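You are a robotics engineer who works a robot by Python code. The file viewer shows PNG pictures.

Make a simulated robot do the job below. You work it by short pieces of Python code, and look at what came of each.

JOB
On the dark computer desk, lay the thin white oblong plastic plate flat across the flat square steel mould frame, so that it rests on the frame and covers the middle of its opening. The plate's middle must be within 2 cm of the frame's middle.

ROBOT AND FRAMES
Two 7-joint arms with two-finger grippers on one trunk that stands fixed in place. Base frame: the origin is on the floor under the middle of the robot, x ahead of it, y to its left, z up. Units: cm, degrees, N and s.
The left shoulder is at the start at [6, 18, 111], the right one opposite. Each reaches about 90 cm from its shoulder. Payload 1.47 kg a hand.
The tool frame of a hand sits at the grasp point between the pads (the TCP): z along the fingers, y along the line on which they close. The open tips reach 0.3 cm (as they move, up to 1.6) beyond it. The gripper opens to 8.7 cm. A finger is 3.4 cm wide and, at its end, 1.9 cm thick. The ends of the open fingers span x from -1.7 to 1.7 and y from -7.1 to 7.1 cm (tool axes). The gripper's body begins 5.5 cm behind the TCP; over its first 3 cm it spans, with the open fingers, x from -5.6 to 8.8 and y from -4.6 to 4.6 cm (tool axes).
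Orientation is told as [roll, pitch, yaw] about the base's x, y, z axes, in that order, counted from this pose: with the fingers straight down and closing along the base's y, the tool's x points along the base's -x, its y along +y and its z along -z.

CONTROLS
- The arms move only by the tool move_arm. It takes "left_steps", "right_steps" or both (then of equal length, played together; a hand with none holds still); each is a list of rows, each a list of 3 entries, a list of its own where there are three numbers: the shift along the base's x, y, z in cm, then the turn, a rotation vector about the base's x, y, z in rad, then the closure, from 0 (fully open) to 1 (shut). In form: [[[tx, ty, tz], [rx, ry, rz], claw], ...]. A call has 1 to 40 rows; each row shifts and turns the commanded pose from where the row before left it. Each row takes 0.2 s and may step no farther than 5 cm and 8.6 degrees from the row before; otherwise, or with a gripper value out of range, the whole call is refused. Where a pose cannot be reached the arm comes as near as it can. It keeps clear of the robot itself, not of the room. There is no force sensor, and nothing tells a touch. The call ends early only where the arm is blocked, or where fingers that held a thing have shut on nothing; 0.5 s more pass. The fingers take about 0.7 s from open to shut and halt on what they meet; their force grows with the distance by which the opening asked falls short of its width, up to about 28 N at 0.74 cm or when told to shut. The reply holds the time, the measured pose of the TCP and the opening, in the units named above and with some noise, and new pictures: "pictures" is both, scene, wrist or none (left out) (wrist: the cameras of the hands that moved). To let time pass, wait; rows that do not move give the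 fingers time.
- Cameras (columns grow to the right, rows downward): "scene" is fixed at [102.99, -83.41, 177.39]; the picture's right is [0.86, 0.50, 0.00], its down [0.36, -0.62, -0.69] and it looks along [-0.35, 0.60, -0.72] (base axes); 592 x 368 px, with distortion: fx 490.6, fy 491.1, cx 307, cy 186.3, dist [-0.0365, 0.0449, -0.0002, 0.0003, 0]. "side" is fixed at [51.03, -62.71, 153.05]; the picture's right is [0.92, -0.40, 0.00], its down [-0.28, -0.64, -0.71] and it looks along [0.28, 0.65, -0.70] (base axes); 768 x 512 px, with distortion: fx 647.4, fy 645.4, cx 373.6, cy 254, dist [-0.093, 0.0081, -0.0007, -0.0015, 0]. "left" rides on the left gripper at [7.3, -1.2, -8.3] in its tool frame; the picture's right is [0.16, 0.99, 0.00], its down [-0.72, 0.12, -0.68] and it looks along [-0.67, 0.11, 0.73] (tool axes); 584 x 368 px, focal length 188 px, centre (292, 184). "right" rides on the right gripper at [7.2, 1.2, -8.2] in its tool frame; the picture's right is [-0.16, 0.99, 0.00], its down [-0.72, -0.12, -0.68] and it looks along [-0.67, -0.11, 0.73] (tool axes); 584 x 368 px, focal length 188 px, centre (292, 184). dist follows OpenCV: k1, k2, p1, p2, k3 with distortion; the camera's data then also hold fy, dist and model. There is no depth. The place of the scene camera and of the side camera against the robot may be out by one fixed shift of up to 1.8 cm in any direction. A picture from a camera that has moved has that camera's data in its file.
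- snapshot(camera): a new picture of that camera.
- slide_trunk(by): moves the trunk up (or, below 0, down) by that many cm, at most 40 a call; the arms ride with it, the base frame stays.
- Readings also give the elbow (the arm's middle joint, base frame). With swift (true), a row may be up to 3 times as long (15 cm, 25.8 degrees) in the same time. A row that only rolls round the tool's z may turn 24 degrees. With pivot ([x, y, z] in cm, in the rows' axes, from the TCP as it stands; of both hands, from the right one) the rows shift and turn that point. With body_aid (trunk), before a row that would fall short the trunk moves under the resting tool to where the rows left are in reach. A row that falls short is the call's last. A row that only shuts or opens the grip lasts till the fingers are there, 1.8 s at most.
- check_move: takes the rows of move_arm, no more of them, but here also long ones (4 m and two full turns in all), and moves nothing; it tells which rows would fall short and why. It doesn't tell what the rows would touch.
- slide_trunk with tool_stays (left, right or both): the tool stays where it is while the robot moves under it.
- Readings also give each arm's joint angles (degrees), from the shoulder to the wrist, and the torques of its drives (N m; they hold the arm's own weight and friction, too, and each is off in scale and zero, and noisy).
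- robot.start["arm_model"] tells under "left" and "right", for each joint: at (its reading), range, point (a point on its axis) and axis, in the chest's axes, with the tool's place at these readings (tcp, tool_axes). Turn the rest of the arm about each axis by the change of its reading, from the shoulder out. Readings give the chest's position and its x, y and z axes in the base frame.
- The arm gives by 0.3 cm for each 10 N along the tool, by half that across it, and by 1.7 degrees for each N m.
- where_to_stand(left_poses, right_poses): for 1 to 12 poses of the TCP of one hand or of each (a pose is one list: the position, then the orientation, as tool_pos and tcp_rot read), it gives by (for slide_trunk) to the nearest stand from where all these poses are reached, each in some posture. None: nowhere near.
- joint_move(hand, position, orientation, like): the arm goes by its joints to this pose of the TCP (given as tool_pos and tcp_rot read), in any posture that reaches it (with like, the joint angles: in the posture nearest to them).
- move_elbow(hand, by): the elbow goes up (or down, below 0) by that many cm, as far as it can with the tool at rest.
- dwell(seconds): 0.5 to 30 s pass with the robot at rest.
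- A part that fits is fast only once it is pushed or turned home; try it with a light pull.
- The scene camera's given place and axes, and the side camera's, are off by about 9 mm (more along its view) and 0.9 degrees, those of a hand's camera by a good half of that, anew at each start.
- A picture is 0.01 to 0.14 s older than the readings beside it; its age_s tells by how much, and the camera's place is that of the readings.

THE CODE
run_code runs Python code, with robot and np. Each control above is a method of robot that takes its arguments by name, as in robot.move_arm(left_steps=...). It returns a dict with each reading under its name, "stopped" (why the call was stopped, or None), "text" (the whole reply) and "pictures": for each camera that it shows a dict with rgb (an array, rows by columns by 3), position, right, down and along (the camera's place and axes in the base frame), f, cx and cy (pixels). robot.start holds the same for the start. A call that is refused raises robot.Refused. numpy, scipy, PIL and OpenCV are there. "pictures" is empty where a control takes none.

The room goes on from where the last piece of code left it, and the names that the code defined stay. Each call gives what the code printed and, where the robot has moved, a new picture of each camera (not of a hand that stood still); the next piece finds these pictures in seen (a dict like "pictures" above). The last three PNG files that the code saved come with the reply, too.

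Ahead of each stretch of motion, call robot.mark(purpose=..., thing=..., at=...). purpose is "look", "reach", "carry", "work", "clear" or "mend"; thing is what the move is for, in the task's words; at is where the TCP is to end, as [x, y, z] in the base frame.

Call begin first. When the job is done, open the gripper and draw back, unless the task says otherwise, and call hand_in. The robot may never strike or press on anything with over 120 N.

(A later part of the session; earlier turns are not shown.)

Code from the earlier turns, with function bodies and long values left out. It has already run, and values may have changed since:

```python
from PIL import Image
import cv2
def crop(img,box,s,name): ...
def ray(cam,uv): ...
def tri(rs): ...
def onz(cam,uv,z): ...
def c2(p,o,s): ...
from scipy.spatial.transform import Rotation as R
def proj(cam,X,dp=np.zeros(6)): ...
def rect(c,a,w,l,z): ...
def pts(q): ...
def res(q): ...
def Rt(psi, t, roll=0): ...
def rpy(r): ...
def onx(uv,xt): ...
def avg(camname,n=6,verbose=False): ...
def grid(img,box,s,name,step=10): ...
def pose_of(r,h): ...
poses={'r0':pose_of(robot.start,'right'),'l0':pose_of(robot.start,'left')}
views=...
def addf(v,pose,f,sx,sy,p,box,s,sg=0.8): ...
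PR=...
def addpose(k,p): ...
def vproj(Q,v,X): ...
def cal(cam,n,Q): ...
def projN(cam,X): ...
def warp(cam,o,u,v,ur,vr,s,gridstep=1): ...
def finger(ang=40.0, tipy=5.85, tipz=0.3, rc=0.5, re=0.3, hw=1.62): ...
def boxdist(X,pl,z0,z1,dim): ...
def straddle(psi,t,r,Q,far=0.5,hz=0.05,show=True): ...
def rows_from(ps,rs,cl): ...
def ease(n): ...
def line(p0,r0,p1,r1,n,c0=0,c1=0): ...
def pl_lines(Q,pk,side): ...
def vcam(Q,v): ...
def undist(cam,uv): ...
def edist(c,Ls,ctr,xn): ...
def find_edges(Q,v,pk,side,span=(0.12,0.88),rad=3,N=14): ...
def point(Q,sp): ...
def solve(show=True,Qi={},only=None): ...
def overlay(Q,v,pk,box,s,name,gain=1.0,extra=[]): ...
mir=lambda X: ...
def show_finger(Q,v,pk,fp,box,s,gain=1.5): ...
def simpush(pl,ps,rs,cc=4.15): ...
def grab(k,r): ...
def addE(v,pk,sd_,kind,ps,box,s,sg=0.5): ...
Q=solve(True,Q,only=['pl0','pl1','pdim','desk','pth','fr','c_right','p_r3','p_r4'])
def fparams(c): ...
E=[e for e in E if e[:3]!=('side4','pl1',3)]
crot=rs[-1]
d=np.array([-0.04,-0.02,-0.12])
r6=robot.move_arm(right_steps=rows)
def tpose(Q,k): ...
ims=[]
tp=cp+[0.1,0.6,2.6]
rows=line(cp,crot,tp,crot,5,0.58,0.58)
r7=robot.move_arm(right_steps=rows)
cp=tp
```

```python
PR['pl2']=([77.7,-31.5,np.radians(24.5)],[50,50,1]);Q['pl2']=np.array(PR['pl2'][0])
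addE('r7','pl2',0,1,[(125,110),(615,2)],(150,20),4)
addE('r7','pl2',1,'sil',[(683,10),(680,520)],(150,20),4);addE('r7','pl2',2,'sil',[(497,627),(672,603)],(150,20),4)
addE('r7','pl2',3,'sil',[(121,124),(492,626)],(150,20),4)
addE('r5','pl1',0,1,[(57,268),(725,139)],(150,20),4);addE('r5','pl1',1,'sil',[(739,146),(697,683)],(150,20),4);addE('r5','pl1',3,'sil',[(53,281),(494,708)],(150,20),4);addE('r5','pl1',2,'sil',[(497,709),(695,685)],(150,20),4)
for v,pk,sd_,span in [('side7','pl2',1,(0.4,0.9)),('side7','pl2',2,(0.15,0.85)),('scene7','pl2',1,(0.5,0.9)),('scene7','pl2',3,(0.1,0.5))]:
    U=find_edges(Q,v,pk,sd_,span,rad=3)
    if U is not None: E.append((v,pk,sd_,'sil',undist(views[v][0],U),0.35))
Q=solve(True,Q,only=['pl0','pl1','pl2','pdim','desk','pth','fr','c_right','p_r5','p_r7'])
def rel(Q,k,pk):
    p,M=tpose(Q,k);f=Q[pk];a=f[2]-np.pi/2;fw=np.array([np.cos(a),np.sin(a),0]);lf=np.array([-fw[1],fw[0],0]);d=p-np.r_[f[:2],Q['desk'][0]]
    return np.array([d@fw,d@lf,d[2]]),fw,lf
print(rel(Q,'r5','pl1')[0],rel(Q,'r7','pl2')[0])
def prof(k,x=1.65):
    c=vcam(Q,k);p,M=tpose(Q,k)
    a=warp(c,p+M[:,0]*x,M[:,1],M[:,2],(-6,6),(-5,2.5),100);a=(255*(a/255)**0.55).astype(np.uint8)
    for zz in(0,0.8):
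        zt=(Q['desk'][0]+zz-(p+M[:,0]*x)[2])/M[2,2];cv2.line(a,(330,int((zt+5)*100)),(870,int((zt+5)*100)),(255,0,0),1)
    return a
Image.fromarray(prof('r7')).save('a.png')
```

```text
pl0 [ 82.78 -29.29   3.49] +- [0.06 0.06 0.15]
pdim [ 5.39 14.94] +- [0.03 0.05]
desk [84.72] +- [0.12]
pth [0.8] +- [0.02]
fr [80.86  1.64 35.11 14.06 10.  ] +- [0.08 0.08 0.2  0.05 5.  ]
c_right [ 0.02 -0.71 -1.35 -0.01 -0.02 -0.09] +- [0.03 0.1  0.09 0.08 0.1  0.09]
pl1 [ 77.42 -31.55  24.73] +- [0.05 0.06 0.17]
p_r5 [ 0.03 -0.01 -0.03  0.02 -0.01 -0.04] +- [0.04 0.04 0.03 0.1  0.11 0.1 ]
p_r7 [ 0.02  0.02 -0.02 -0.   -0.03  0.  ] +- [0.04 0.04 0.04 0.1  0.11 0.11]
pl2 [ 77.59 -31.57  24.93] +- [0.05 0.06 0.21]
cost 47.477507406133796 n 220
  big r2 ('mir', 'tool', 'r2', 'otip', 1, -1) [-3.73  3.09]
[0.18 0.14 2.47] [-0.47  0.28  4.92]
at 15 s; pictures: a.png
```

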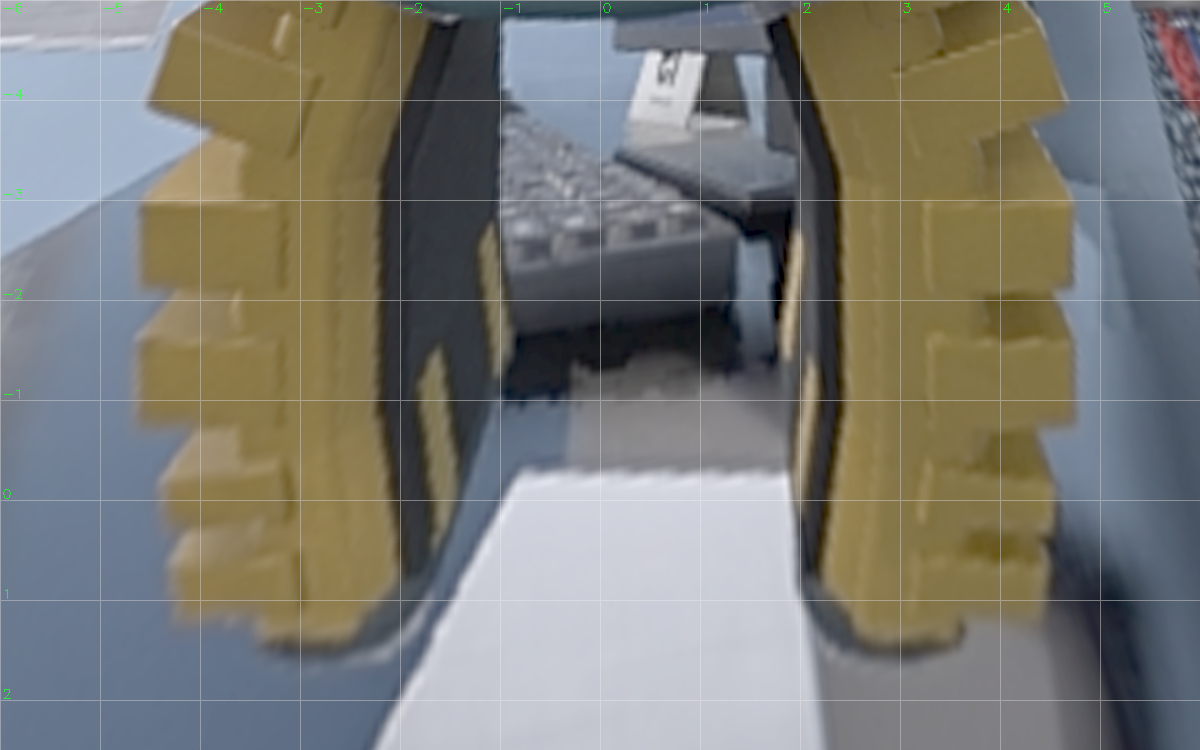

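```python
d,fw,lf=rel(Q,'r7','pl2')
tp=cp+fw*(0.7-d[0])+lf*(0.08-d[1]);tp[2]=86.68
psiG=-65.2
robot.mark(purpose='mend',thing='white plastic plate',at=[round(float(a),1) for a in tp])
rows=line(cp,crot,tp,Rt(psiG,30),8,0.34,0.34)
r8=robot.move_arm(right_steps=rows);print(r8['text']);cp=tp;crot=Rt(psiG,30);print(cp)
V8=grab('8',r8)
overlay(Q,'r8','pl2',(150,20,450,260),4,'a.png',1.5)
Image.fromarray(prof('r8')).save('b.png')
```

```text
clock: 16.4
left_tool_pos: [59.13, 13.89, 106.52]
left_tcp_rot: [-0.1, 0.0, 0.0]
left_gripper_width: 8.67
left_joint angles: [-11.2, 31.0, 1.5, 81.5, -21.3, 73.1, 19.8]
left_joint torques: [-6.96, -17.15, 3.49, -7.25, -0.04, 0.11, -0.08]
left_elbow: [27.45, 24.26, 131.88]
right_tool_pos: [77.92, -32.34, 86.72]
right_tcp_rot: [0.1, -29.9, -65.4]
right_gripper_width: 5.91
right_joint angles: [-5.2, 70.7, -29.2, 40.9, -22.5, 56.3, 72.2]
right_joint torques: [-7.85, -22.46, -0.49, -6.96, -0.52, -0.15, -0.11]
right_elbow: [41.47, -19.49, 112.01]
right joints allow a turn about the tool's z of: [110.0, -250.0]
trunk travel left (down, up): [-2.9, 20.1]
chest position: [3.09, -0.05, 102.99]
chest axes: [[1.0, 0.0, 0.0002], [0.0, 1.0, -0.0001], [-0.0002, 0.0001, 1.0]]
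[ 78.02 -32.24  86.68]
[ 74.79 -22.25  90.27]
at 16 s; pictures: scene, right, side, a.png, b.png
```

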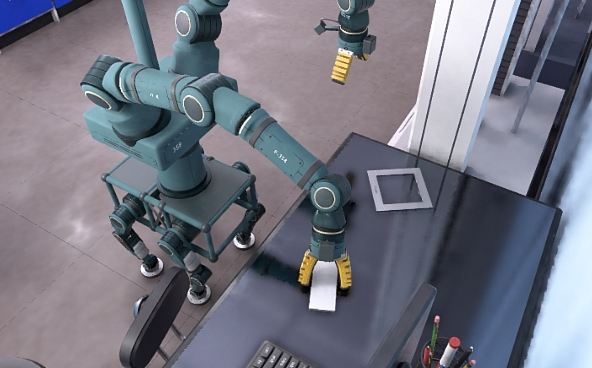

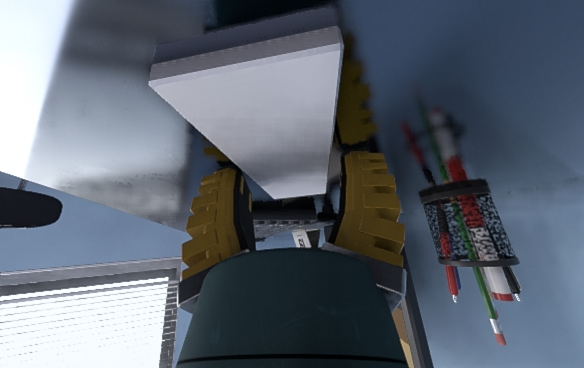

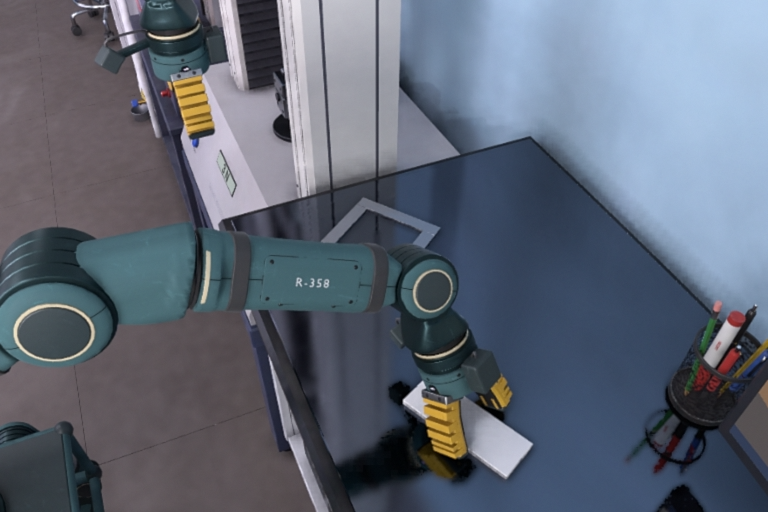

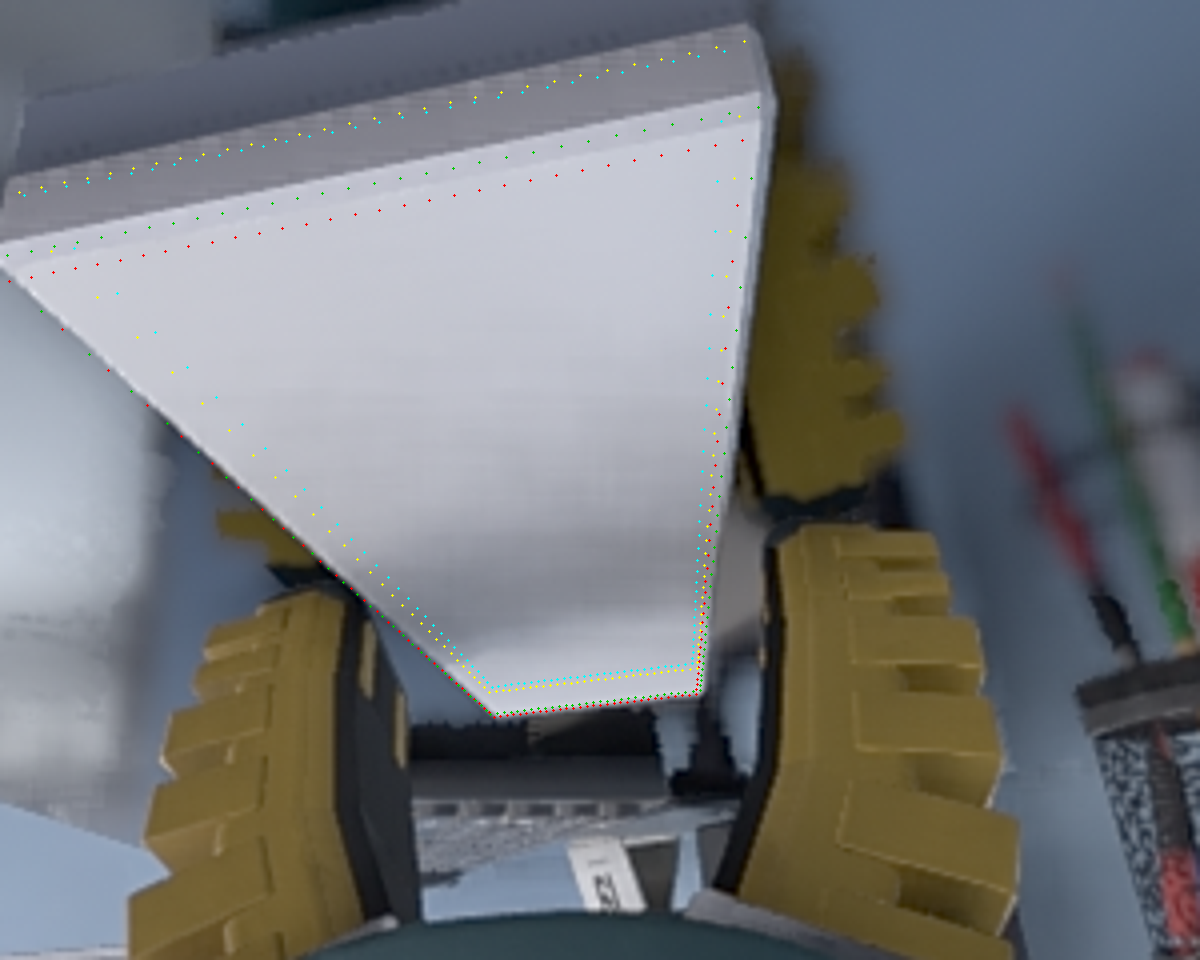

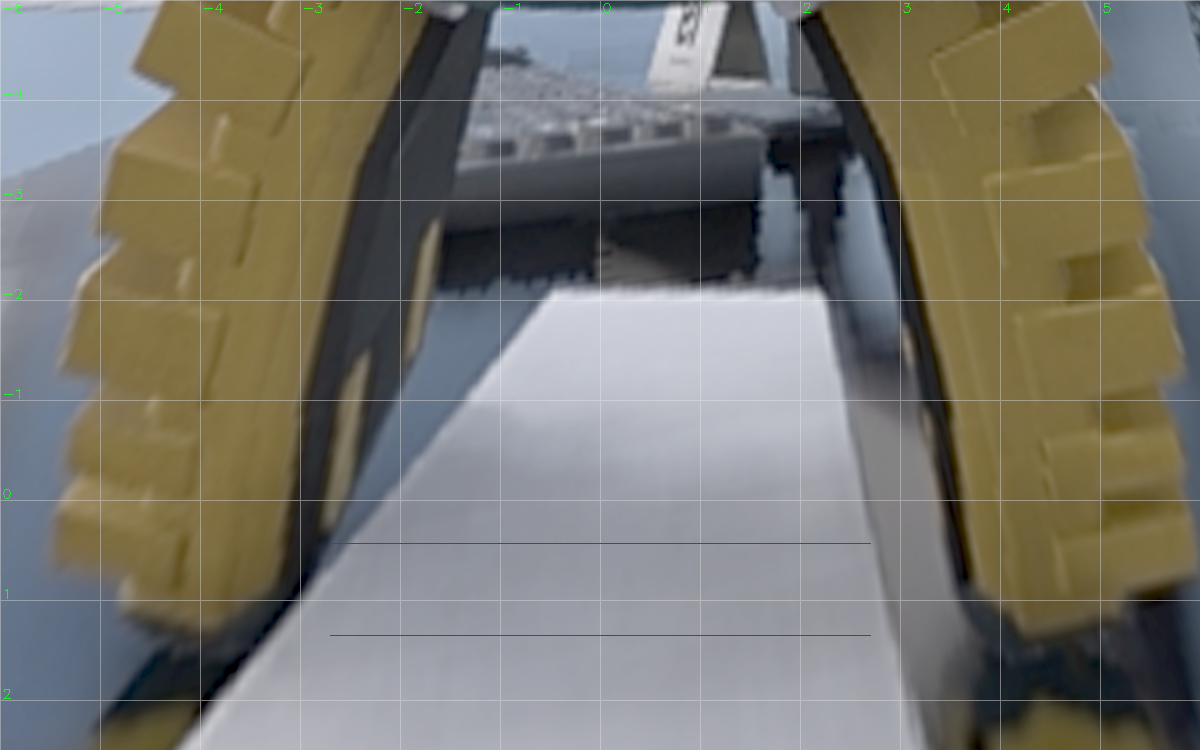

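```python
Z=[0,0,0]
r9=robot.move_arm(right_steps=[[Z,Z,0.42],[Z,Z,0.50],[Z,Z,0.57]]);print(r9['text'])
V9=grab('9',r9)
overlay(Q,'r9','pl2',(150,20,450,260),4,'a.png',1.5)
Image.fromarray(prof('r9')).save('b.png')
```

```text
clock: 18.2
left_tool_pos: [59.06, 13.93, 106.43]
left_tcp_rot: [-0.1, -0.1, 0.0]
left_gripper_width: 8.67
left_joint angles: [-11.2, 31.0, 1.5, 81.5, -21.3, 73.1, 19.8]
left_joint torques: [-6.84, -17.16, 3.44, -7.12, -0.05, 0.09, -0.04]
left_elbow: [27.45, 24.26, 131.88]
right_tool_pos: [78.04, -32.16, 87.03]
right_tcp_rot: [0.3, -30.2, -65.5]
right_gripper_width: 4.42
right_joint angles: [-5.4, 70.5, -29.3, 41.3, -22.6, 55.9, 72.3]
right_joint torques: [-8.08, -19.86, 0.29, -5.62, -0.01, -0.16, -0.02]
right_elbow: [41.4, -19.89, 112.19]
right joints allow a turn about the tool's z of: [110.0, -250.0]
trunk travel left (down, up): [-2.9, 20.1]
chest position: [3.03, -0.04, 102.99]
chest axes: [[1.0, 0.0, 0.0008], [0.0, 1.0, -0.0002], [-0.0008, 0.0002, 1.0]]
[ 74.74 -22.29  90.49]
at 18 s; pictures: scene, right, side, a.png, b.png
```

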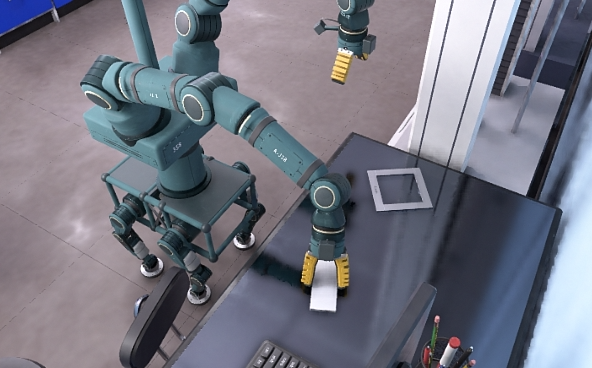

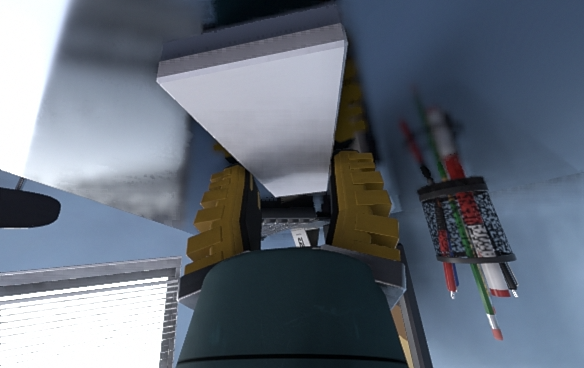

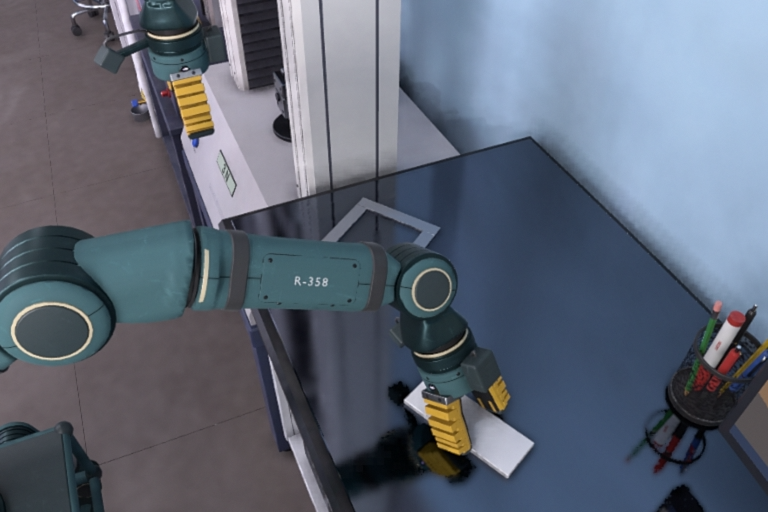

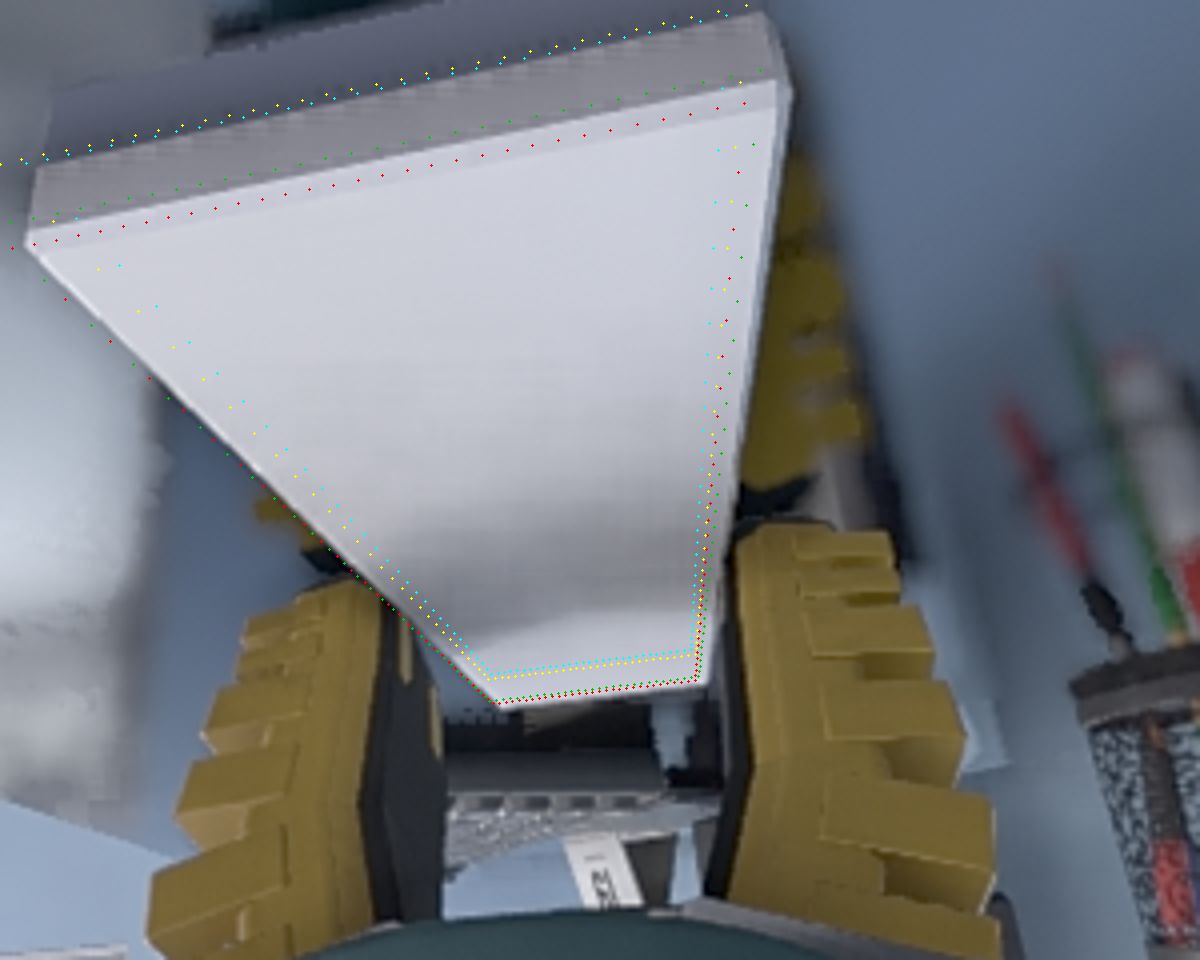

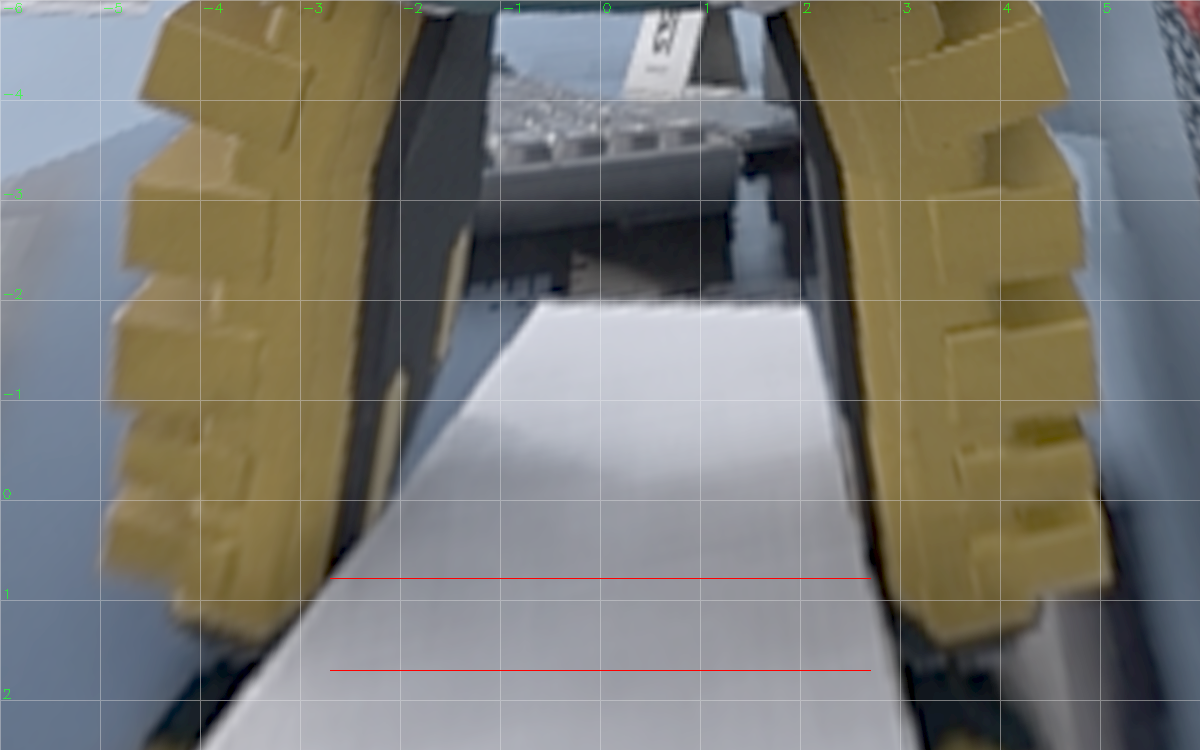

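```python
robot.mark(purpose='carry',thing='white plastic plate',at=[81.4,2.0,87.4])
rows=[[[0,0,0.25],Z,0.57],[[0,0,0.5],Z,0.57],[[0,0.1,0.7],Z,0.57],[[0,0.25,0.7],Z,0.57],[[0,0.2,0.35],Z,0.57]]
r10=robot.move_arm(right_steps=rows);print(r10['text']);cp=cp+np.sum([r[0] for r in rows],0);print(cp)
V10=grab('10',r10)
overlay(Q,'r10',None,(150,20,450,260),4,'a.png',1.5)
overlay(Q,'side10',None,(390,320,550,500),6,'b.png',1.5)
```

```text
clock: 19.8
left_tool_pos: [59.27, 13.96, 106.36]
left_tcp_rot: [-0.1, 0.0, 0.0]
left_gripper_width: 8.67
left_joint angles: [-11.2, 31.0, 1.5, 81.5, -21.3, 73.1, 19.8]
left_joint torques: [-6.95, -17.37, 3.42, -7.3, -0.08, 0.14, -0.05]
left_elbow: [27.45, 24.26, 131.88]
right_tool_pos: [78.05, -31.72, 89.16]
right_tcp_rot: [0.1, -29.7, -65.3]
right_gripper_width: 4.31
right_joint angles: [-6.2, 68.9, -29.0, 40.9, -22.3, 58.3, 71.3]
right_joint torques: [-9.46, -24.0, -0.46, -8.25, -0.52, -0.18, -0.03]
right_elbow: [41.04, -19.35, 113.11]
right joints allow a turn about the tool's z of: [110.0, -250.0]
trunk travel left (down, up): [-2.9, 20.1]
chest position: [3.11, -0.06, 102.99]
chest axes: [[1.0, 0.0, -0.0001], [0.0, 1.0, 0.0], [0.0001, 0.0, 1.0]]
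[ 78.02 -31.69  89.18]
[ 74.73 -21.81  92.74]
at 20 s; pictures: scene, right, side, a.png, b.png
```

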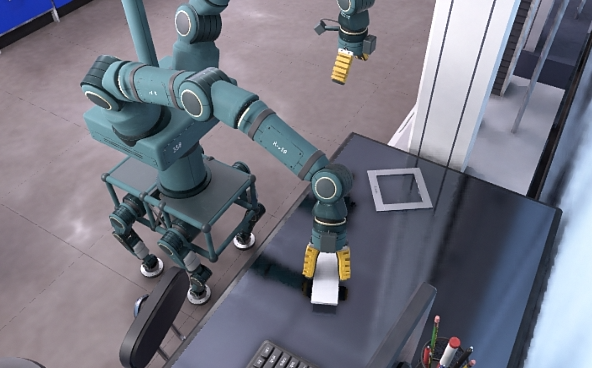

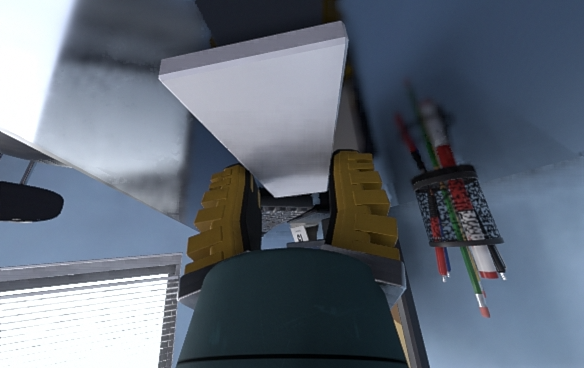

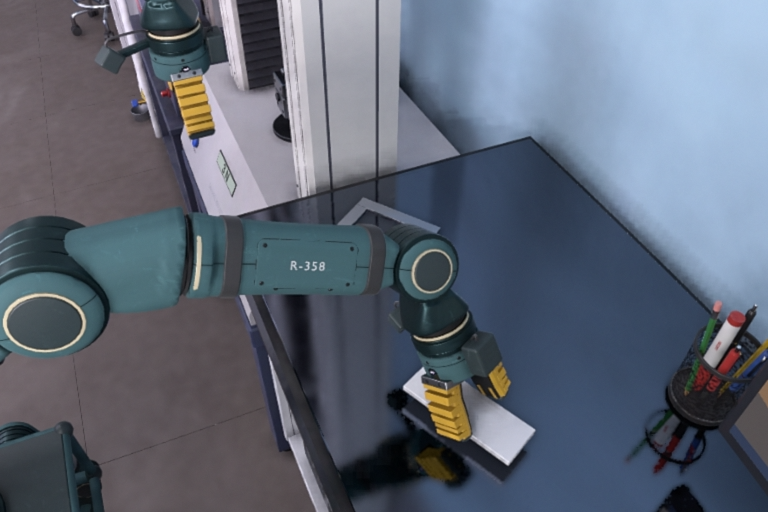

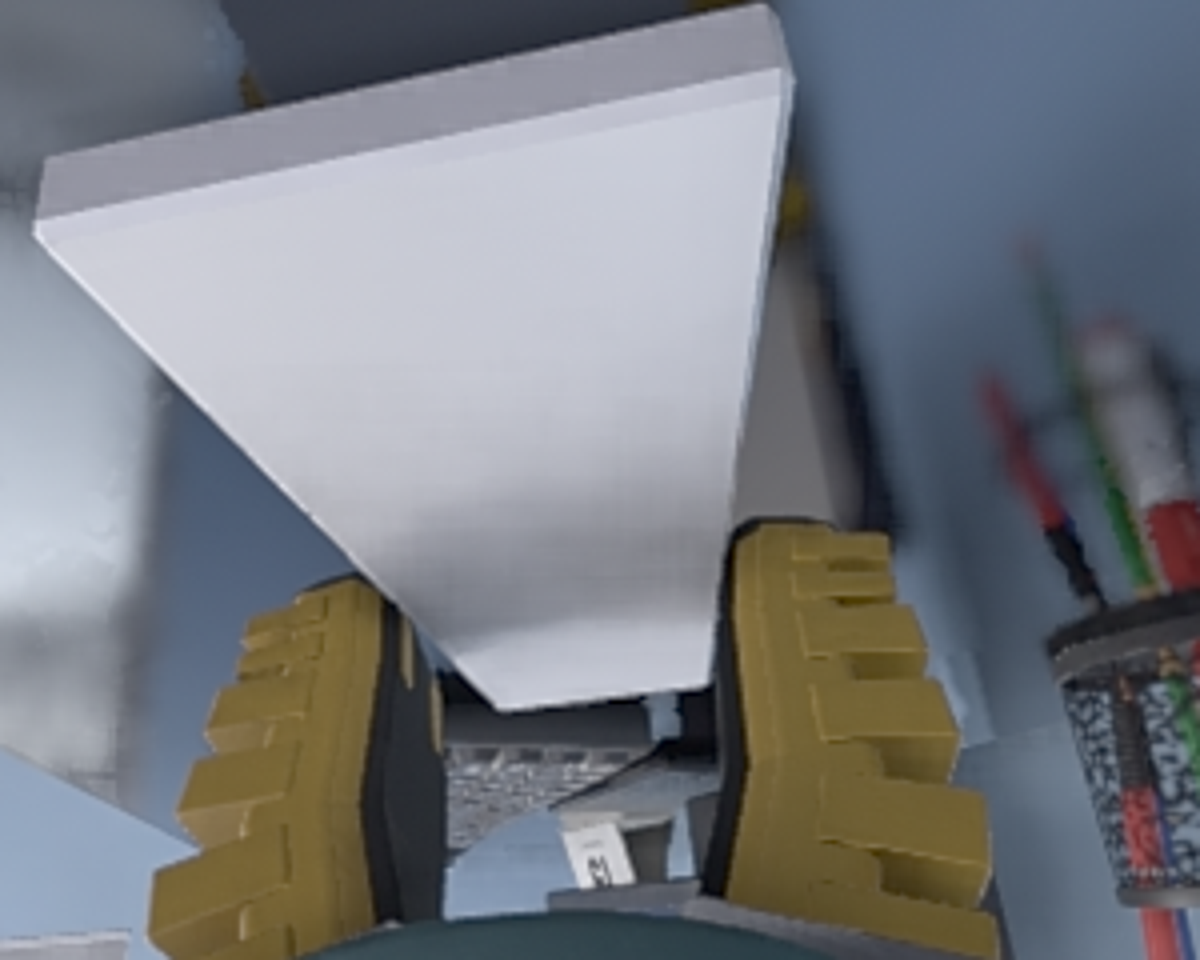

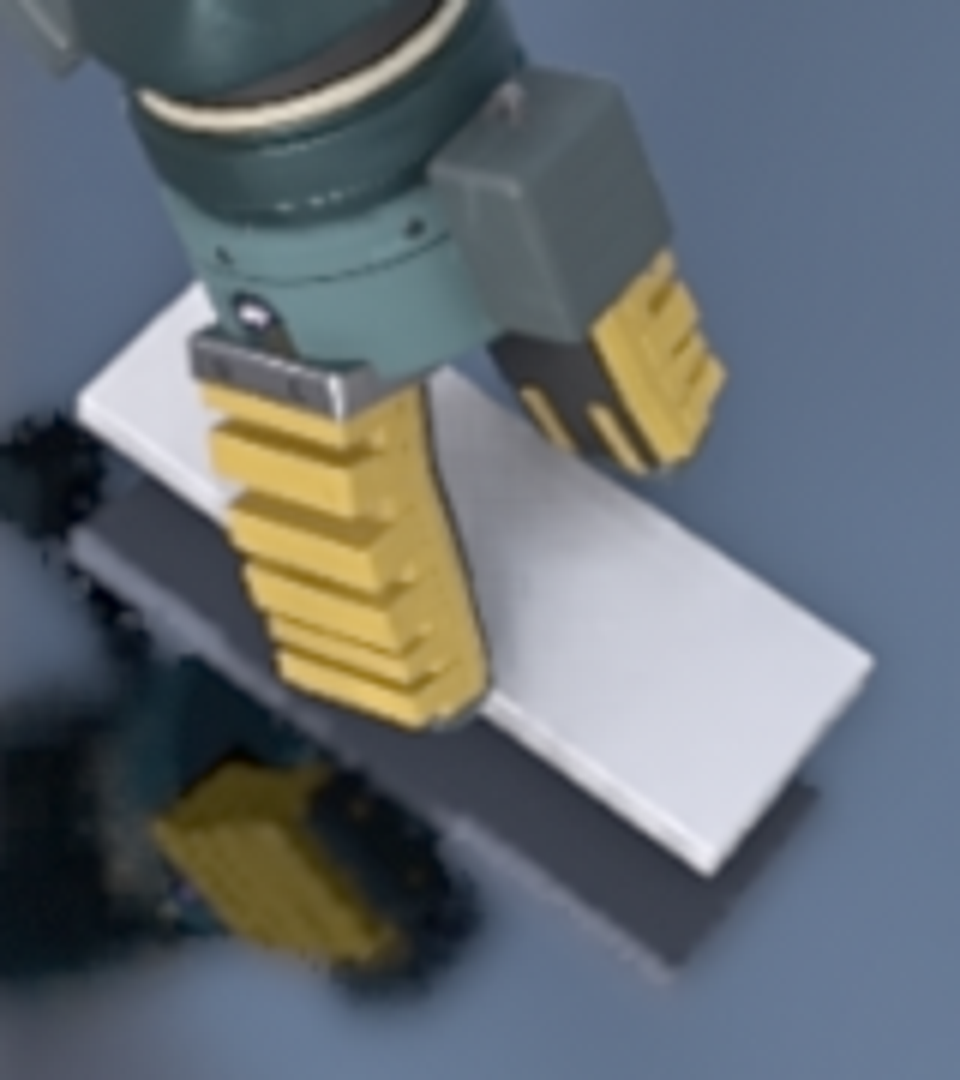

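```python
psiF=np.degrees(Q['fr'][2]);a=Q['fr'][2];fw=np.array([np.cos(a),np.sin(a),0]);lf=np.array([-fw[1],fw[0],0])
pF=np.r_[Q['fr'][:2],87.33]+0.7*fw-0.1*lf
n=20;m=5;s=np.r_[ease(n),[1]*m]
top=90.3
z=np.r_[cp[2]+(top-cp[2])*ease(7),[top]*7,top+(pF[2]-top)*ease(10)]
ps=[np.r_[(cp+(pF-cp)*u)[:2],zz] for u,zz in zip(s,z)];rs=[Rt(psiG+(psiF-psiG)*u,30-0.4*u) for u in s]
rows=rows_from(ps,rs,[0.57]*len(ps));print(len(s),len(z),pF,psiF)
ck=robot.check_move(right_steps=rows);print(ck['text'])
if 'every row' in ck['text']:
    robot.mark(purpose='carry',thing='white plastic plate',at=[round(float(a),1) for a in pF])
    r11=robot.move_arm(right_steps=rows);print(r11['text']);cp=pF.copy();crot=rs[-1]
    V11=grab('11',r11)
    overlay(Q,'r11',None,(60,0,520,260),3,'a.png',1.4)
    Image.fromarray(np.hstack([warp(vcam(Q,v),[0,0,85.9],[1,0,0],[0,-1,0],(67,94),(-15,12),26,2) for v in ('side11','scene11')])).save('b.png')
```

```text
26 26 [81.49  1.96 87.33] 35.10424606329626
every row is in reach
clock: 25.1
left_tool_pos: [59.26, 13.96, 106.37]
left_tcp_rot: [-0.1, 0.0, 0.0]
left_gripper_width: 8.67
left_joint angles: [-11.2, 31.0, 1.5, 81.5, -21.3, 73.1, 19.8]
left_joint torques: [-6.88, -17.18, 3.37, -7.3, -0.06, 0.11, -0.06]
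left_elbow: [27.45, 24.26, 131.88]
right_tool_pos: [81.67, 1.98, 87.43]
right_tcp_rot: [0.0, -29.6, 35.1]
right_gripper_width: 4.31
right_joint angles: [-8.0, 78.1, 13.7, 32.4, -25.0, 48.4, -18.0]
right_joint torques: [-8.88, -23.11, 3.91, -6.49, 0.14, -0.31, -0.16]
right_elbow: [41.92, -13.64, 108.84]
right joints allow a turn about the tool's z of: [200.0, -160.0]
trunk travel left (down, up): [-2.9, 20.1]
chest position: [3.09, -0.06, 102.99]
chest axes: [[1.0, 0.0, 0.0001], [0.0, 1.0, 0.0], [-0.0001, 0.0, 1.0]]
[72.42 -3.03 91.06]
at 25 s; pictures: scene, right, side, a.png, b.png
```

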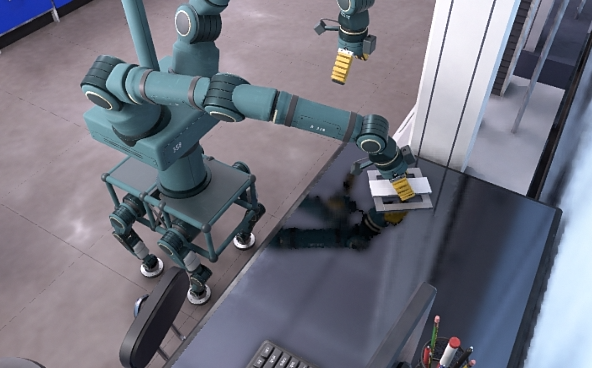

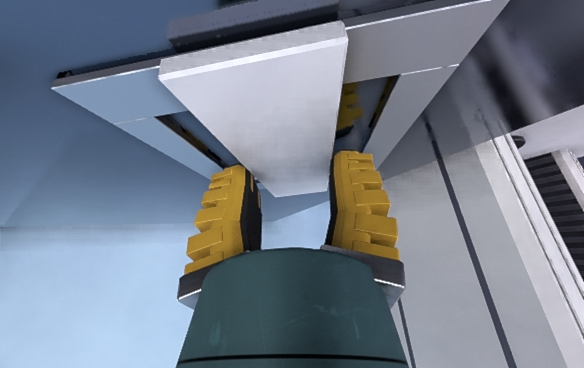

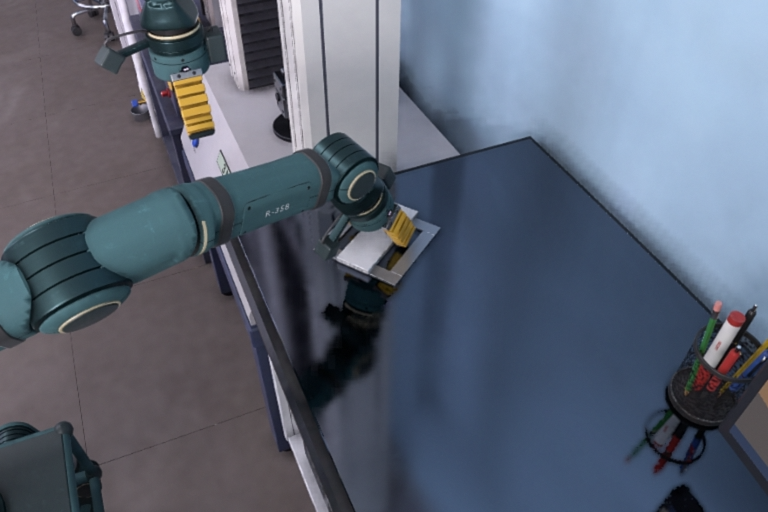

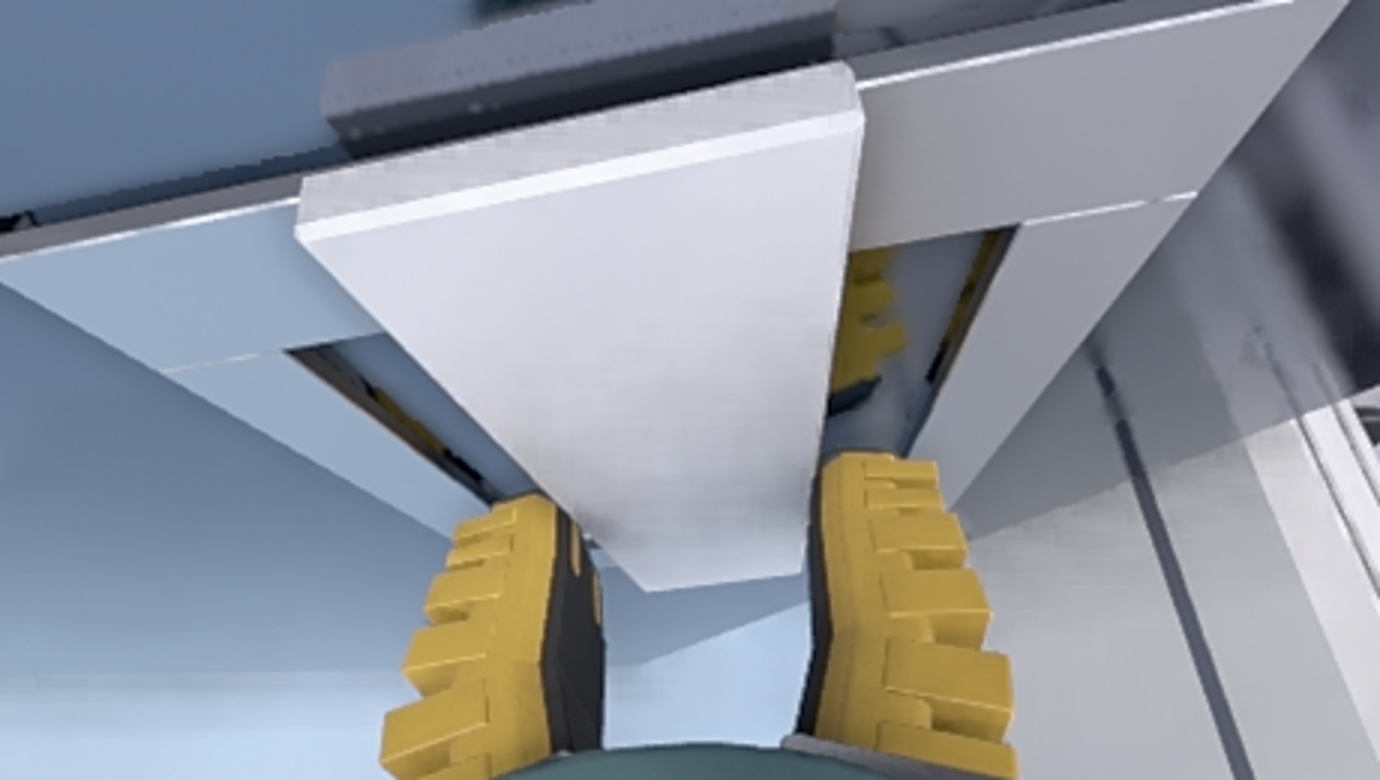

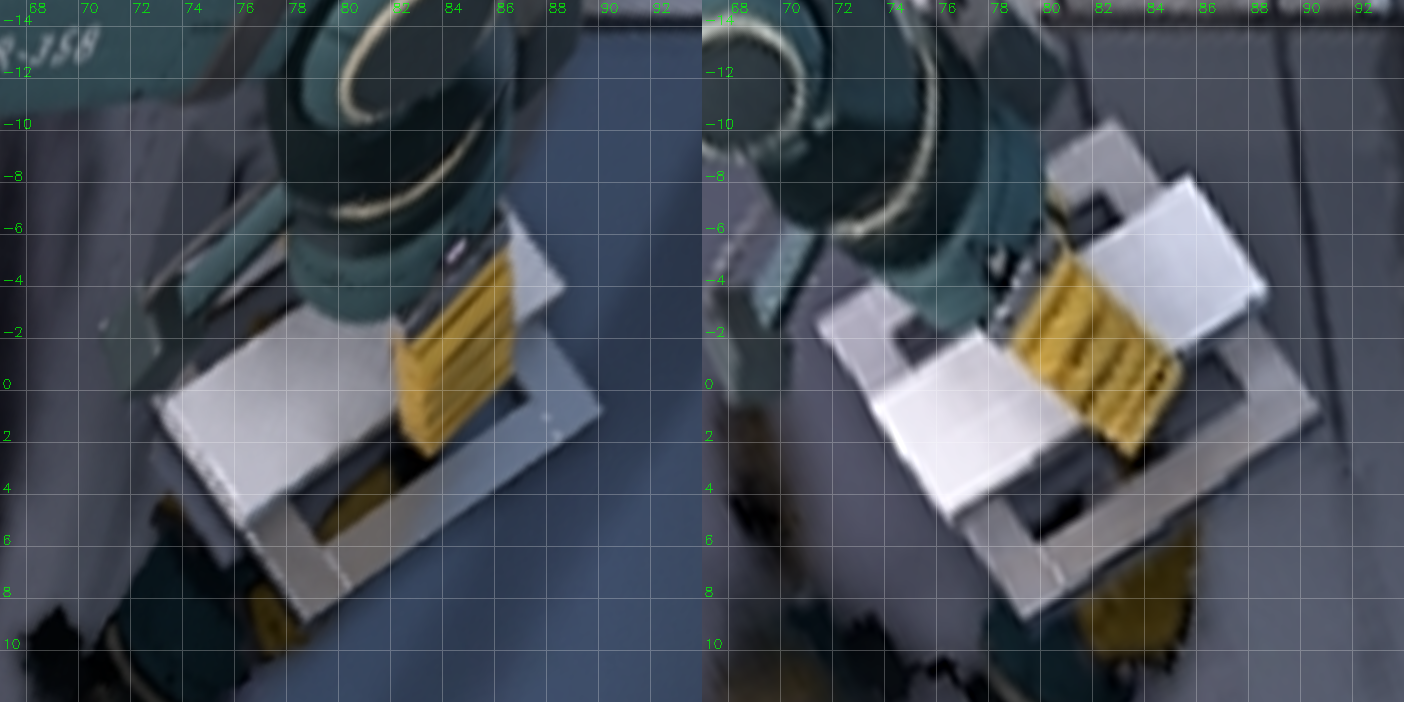

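```python
pE=np.array([71.,-6.,101.])
robot.mark(purpose='clear',thing='white plastic plate',at=list(pE))
n=11;sz=ease(n);sx=np.r_[0,0,0,ease(n-3)];cl=np.r_[[0.33]*4,0.33*(1-ease(4))[1:],[0]*4]
ps=[np.r_[(cp+(pE-cp)*u)[:2],cp[2]+(pE[2]-cp[2])*w] for u,w in zip(sx,sz)]
rows=[[Z,Z,0.46],[Z,Z,0.33]]+rows_from(ps,[crot]*(n+1),cl)
ck=robot.check_move(right_steps=rows);print(ck['text'])
if 'every row' in ck['text']:
    r12=robot.move_arm(right_steps=rows);print(r12['text']);cp=pE
    V12=grab('12',r12)
    PR['plF']=([80.9,1.7,np.radians(125)],[50,50,1]);Q['plF']=np.array(PR['plF'][0])
    for sd_ in range(4):
        U=find_edges(Q,'scene12','plF',sd_,(0.2,0.8),rad=2)
        if U is not None: E.append(('scene12','plF',sd_,'sil',undist(views['scene12'][0],U),0.6))
    Q=solve(True,Q,only=['plF','fr']);print('offset',Q['plF'][:2]-Q['fr'][:2])
    overlay(Q,'scene12',None,(345,150,455,225),10,'a.png',1.2,[point(Q,('fr',i)) for i in range(4)])
    overlay(Q,'r12',None,(200,40,400,200),6,'b.png',1.2,[point(Q,('fr',i)) for i in range(4)])
```

```text
every row is in reach
clock: 28.4
left_tool_pos: [59.27, 13.96, 106.36]
left_tcp_rot: [-0.1, 0.0, 0.0]
left_gripper_width: 8.67
left_joint angles: [-11.2, 31.1, 1.5, 81.6, -21.3, 73.1, 19.8]
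left_joint torques: [-6.8, -17.57, 3.42, -7.26, -0.06, 0.09, -0.04]
left_elbow: [27.34, 23.72, 132.17]
right_tool_pos: [70.91, -6.08, 101.14]
right_tcp_rot: [-0.1, -29.7, 35.1]
right_gripper_width: 8.68
right_joint angles: [-1.4, 42.6, 15.8, 77.3, -26.6, 40.3, -11.0]
right_joint torques: [-7.17, -19.23, 6.29, -7.07, 0.18, -0.46, -0.15]
right_elbow: [33.16, -24.74, 126.72]
right joints allow a turn about the tool's z of: [230.0, -180.0]
trunk travel left (down, up): [-2.9, 20.1]
chest position: [3.11, -0.06, 103.05]
chest axes: [[1.0, 0.0, -0.0001], [0.0, 1.0, 0.0], [0.0001, 0.0, 1.0]]
[ 61.94 -10.98 104.72]
fr [80.85  1.63 35.11 14.06 10.  ] +- [0.08 0.08 0.2  0.05 5.  ]
plF [ 80.94   1.94 125.31] +- [0.13 0.14 1.92]
cost 49.744989947460034 n 228
  big r2 ('mir', 'tool', 'r2', 'otip', 1, -1) [-3.72  3.16]
offset [0.09 0.31]
at 28 s; pictures: scene, right, side, a.png, b.png
```

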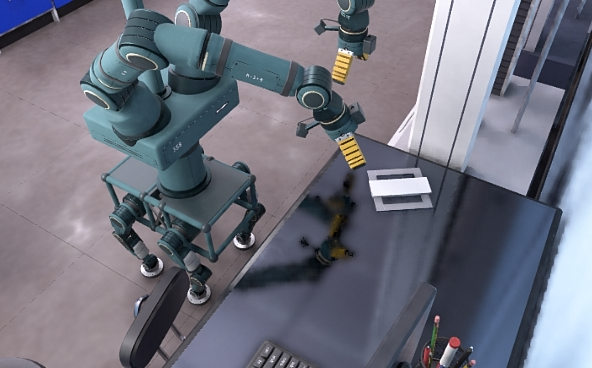

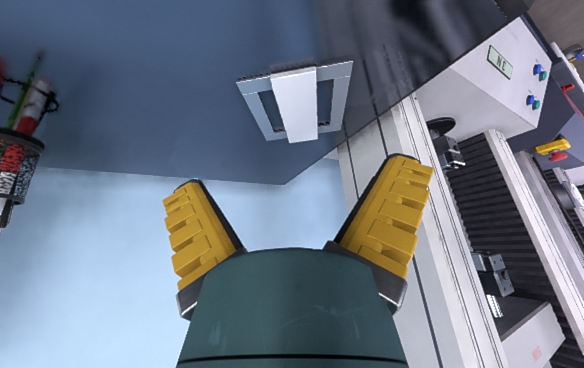

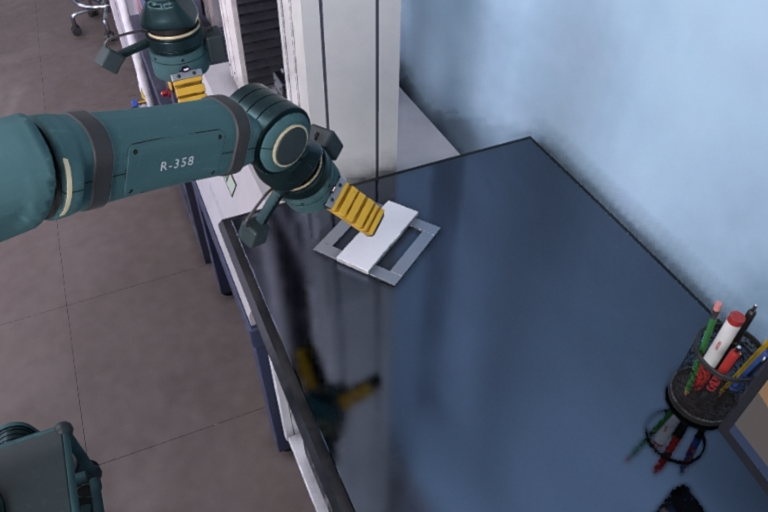

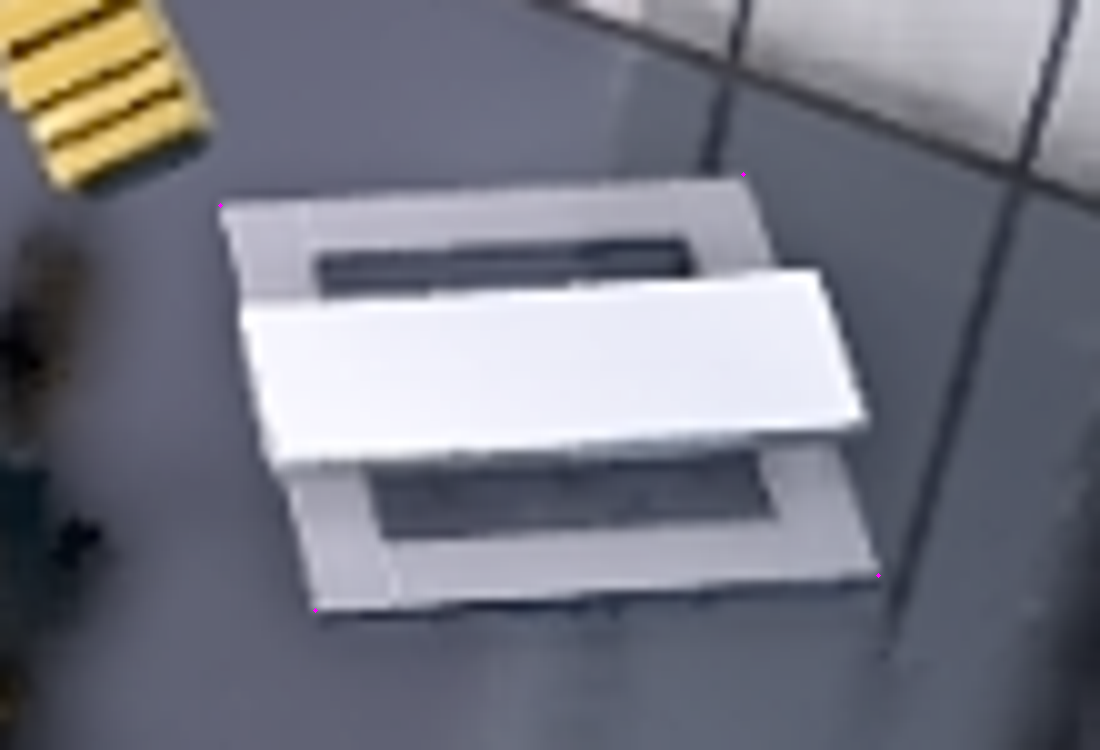

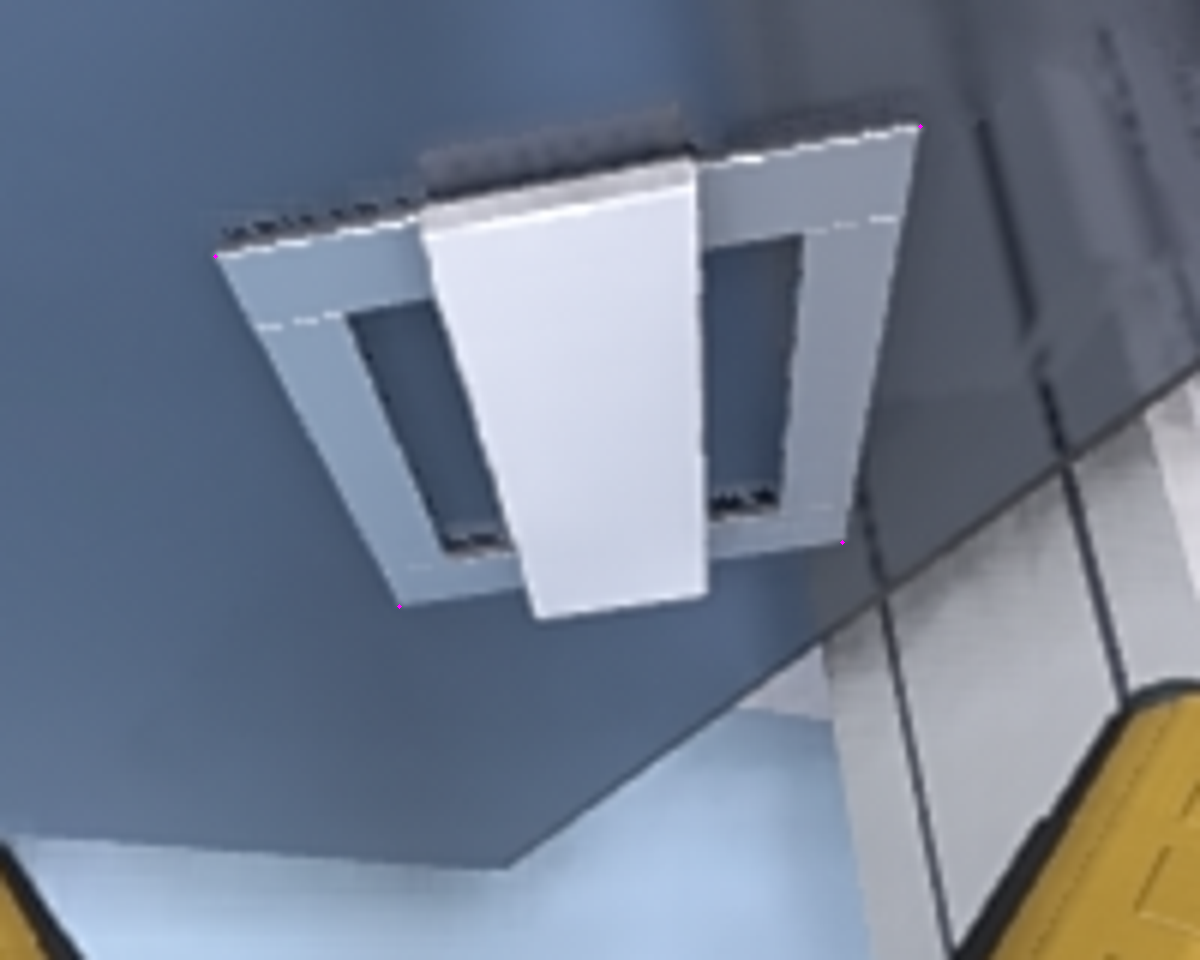

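Request:
hand_in()

```text
Handed in.
```

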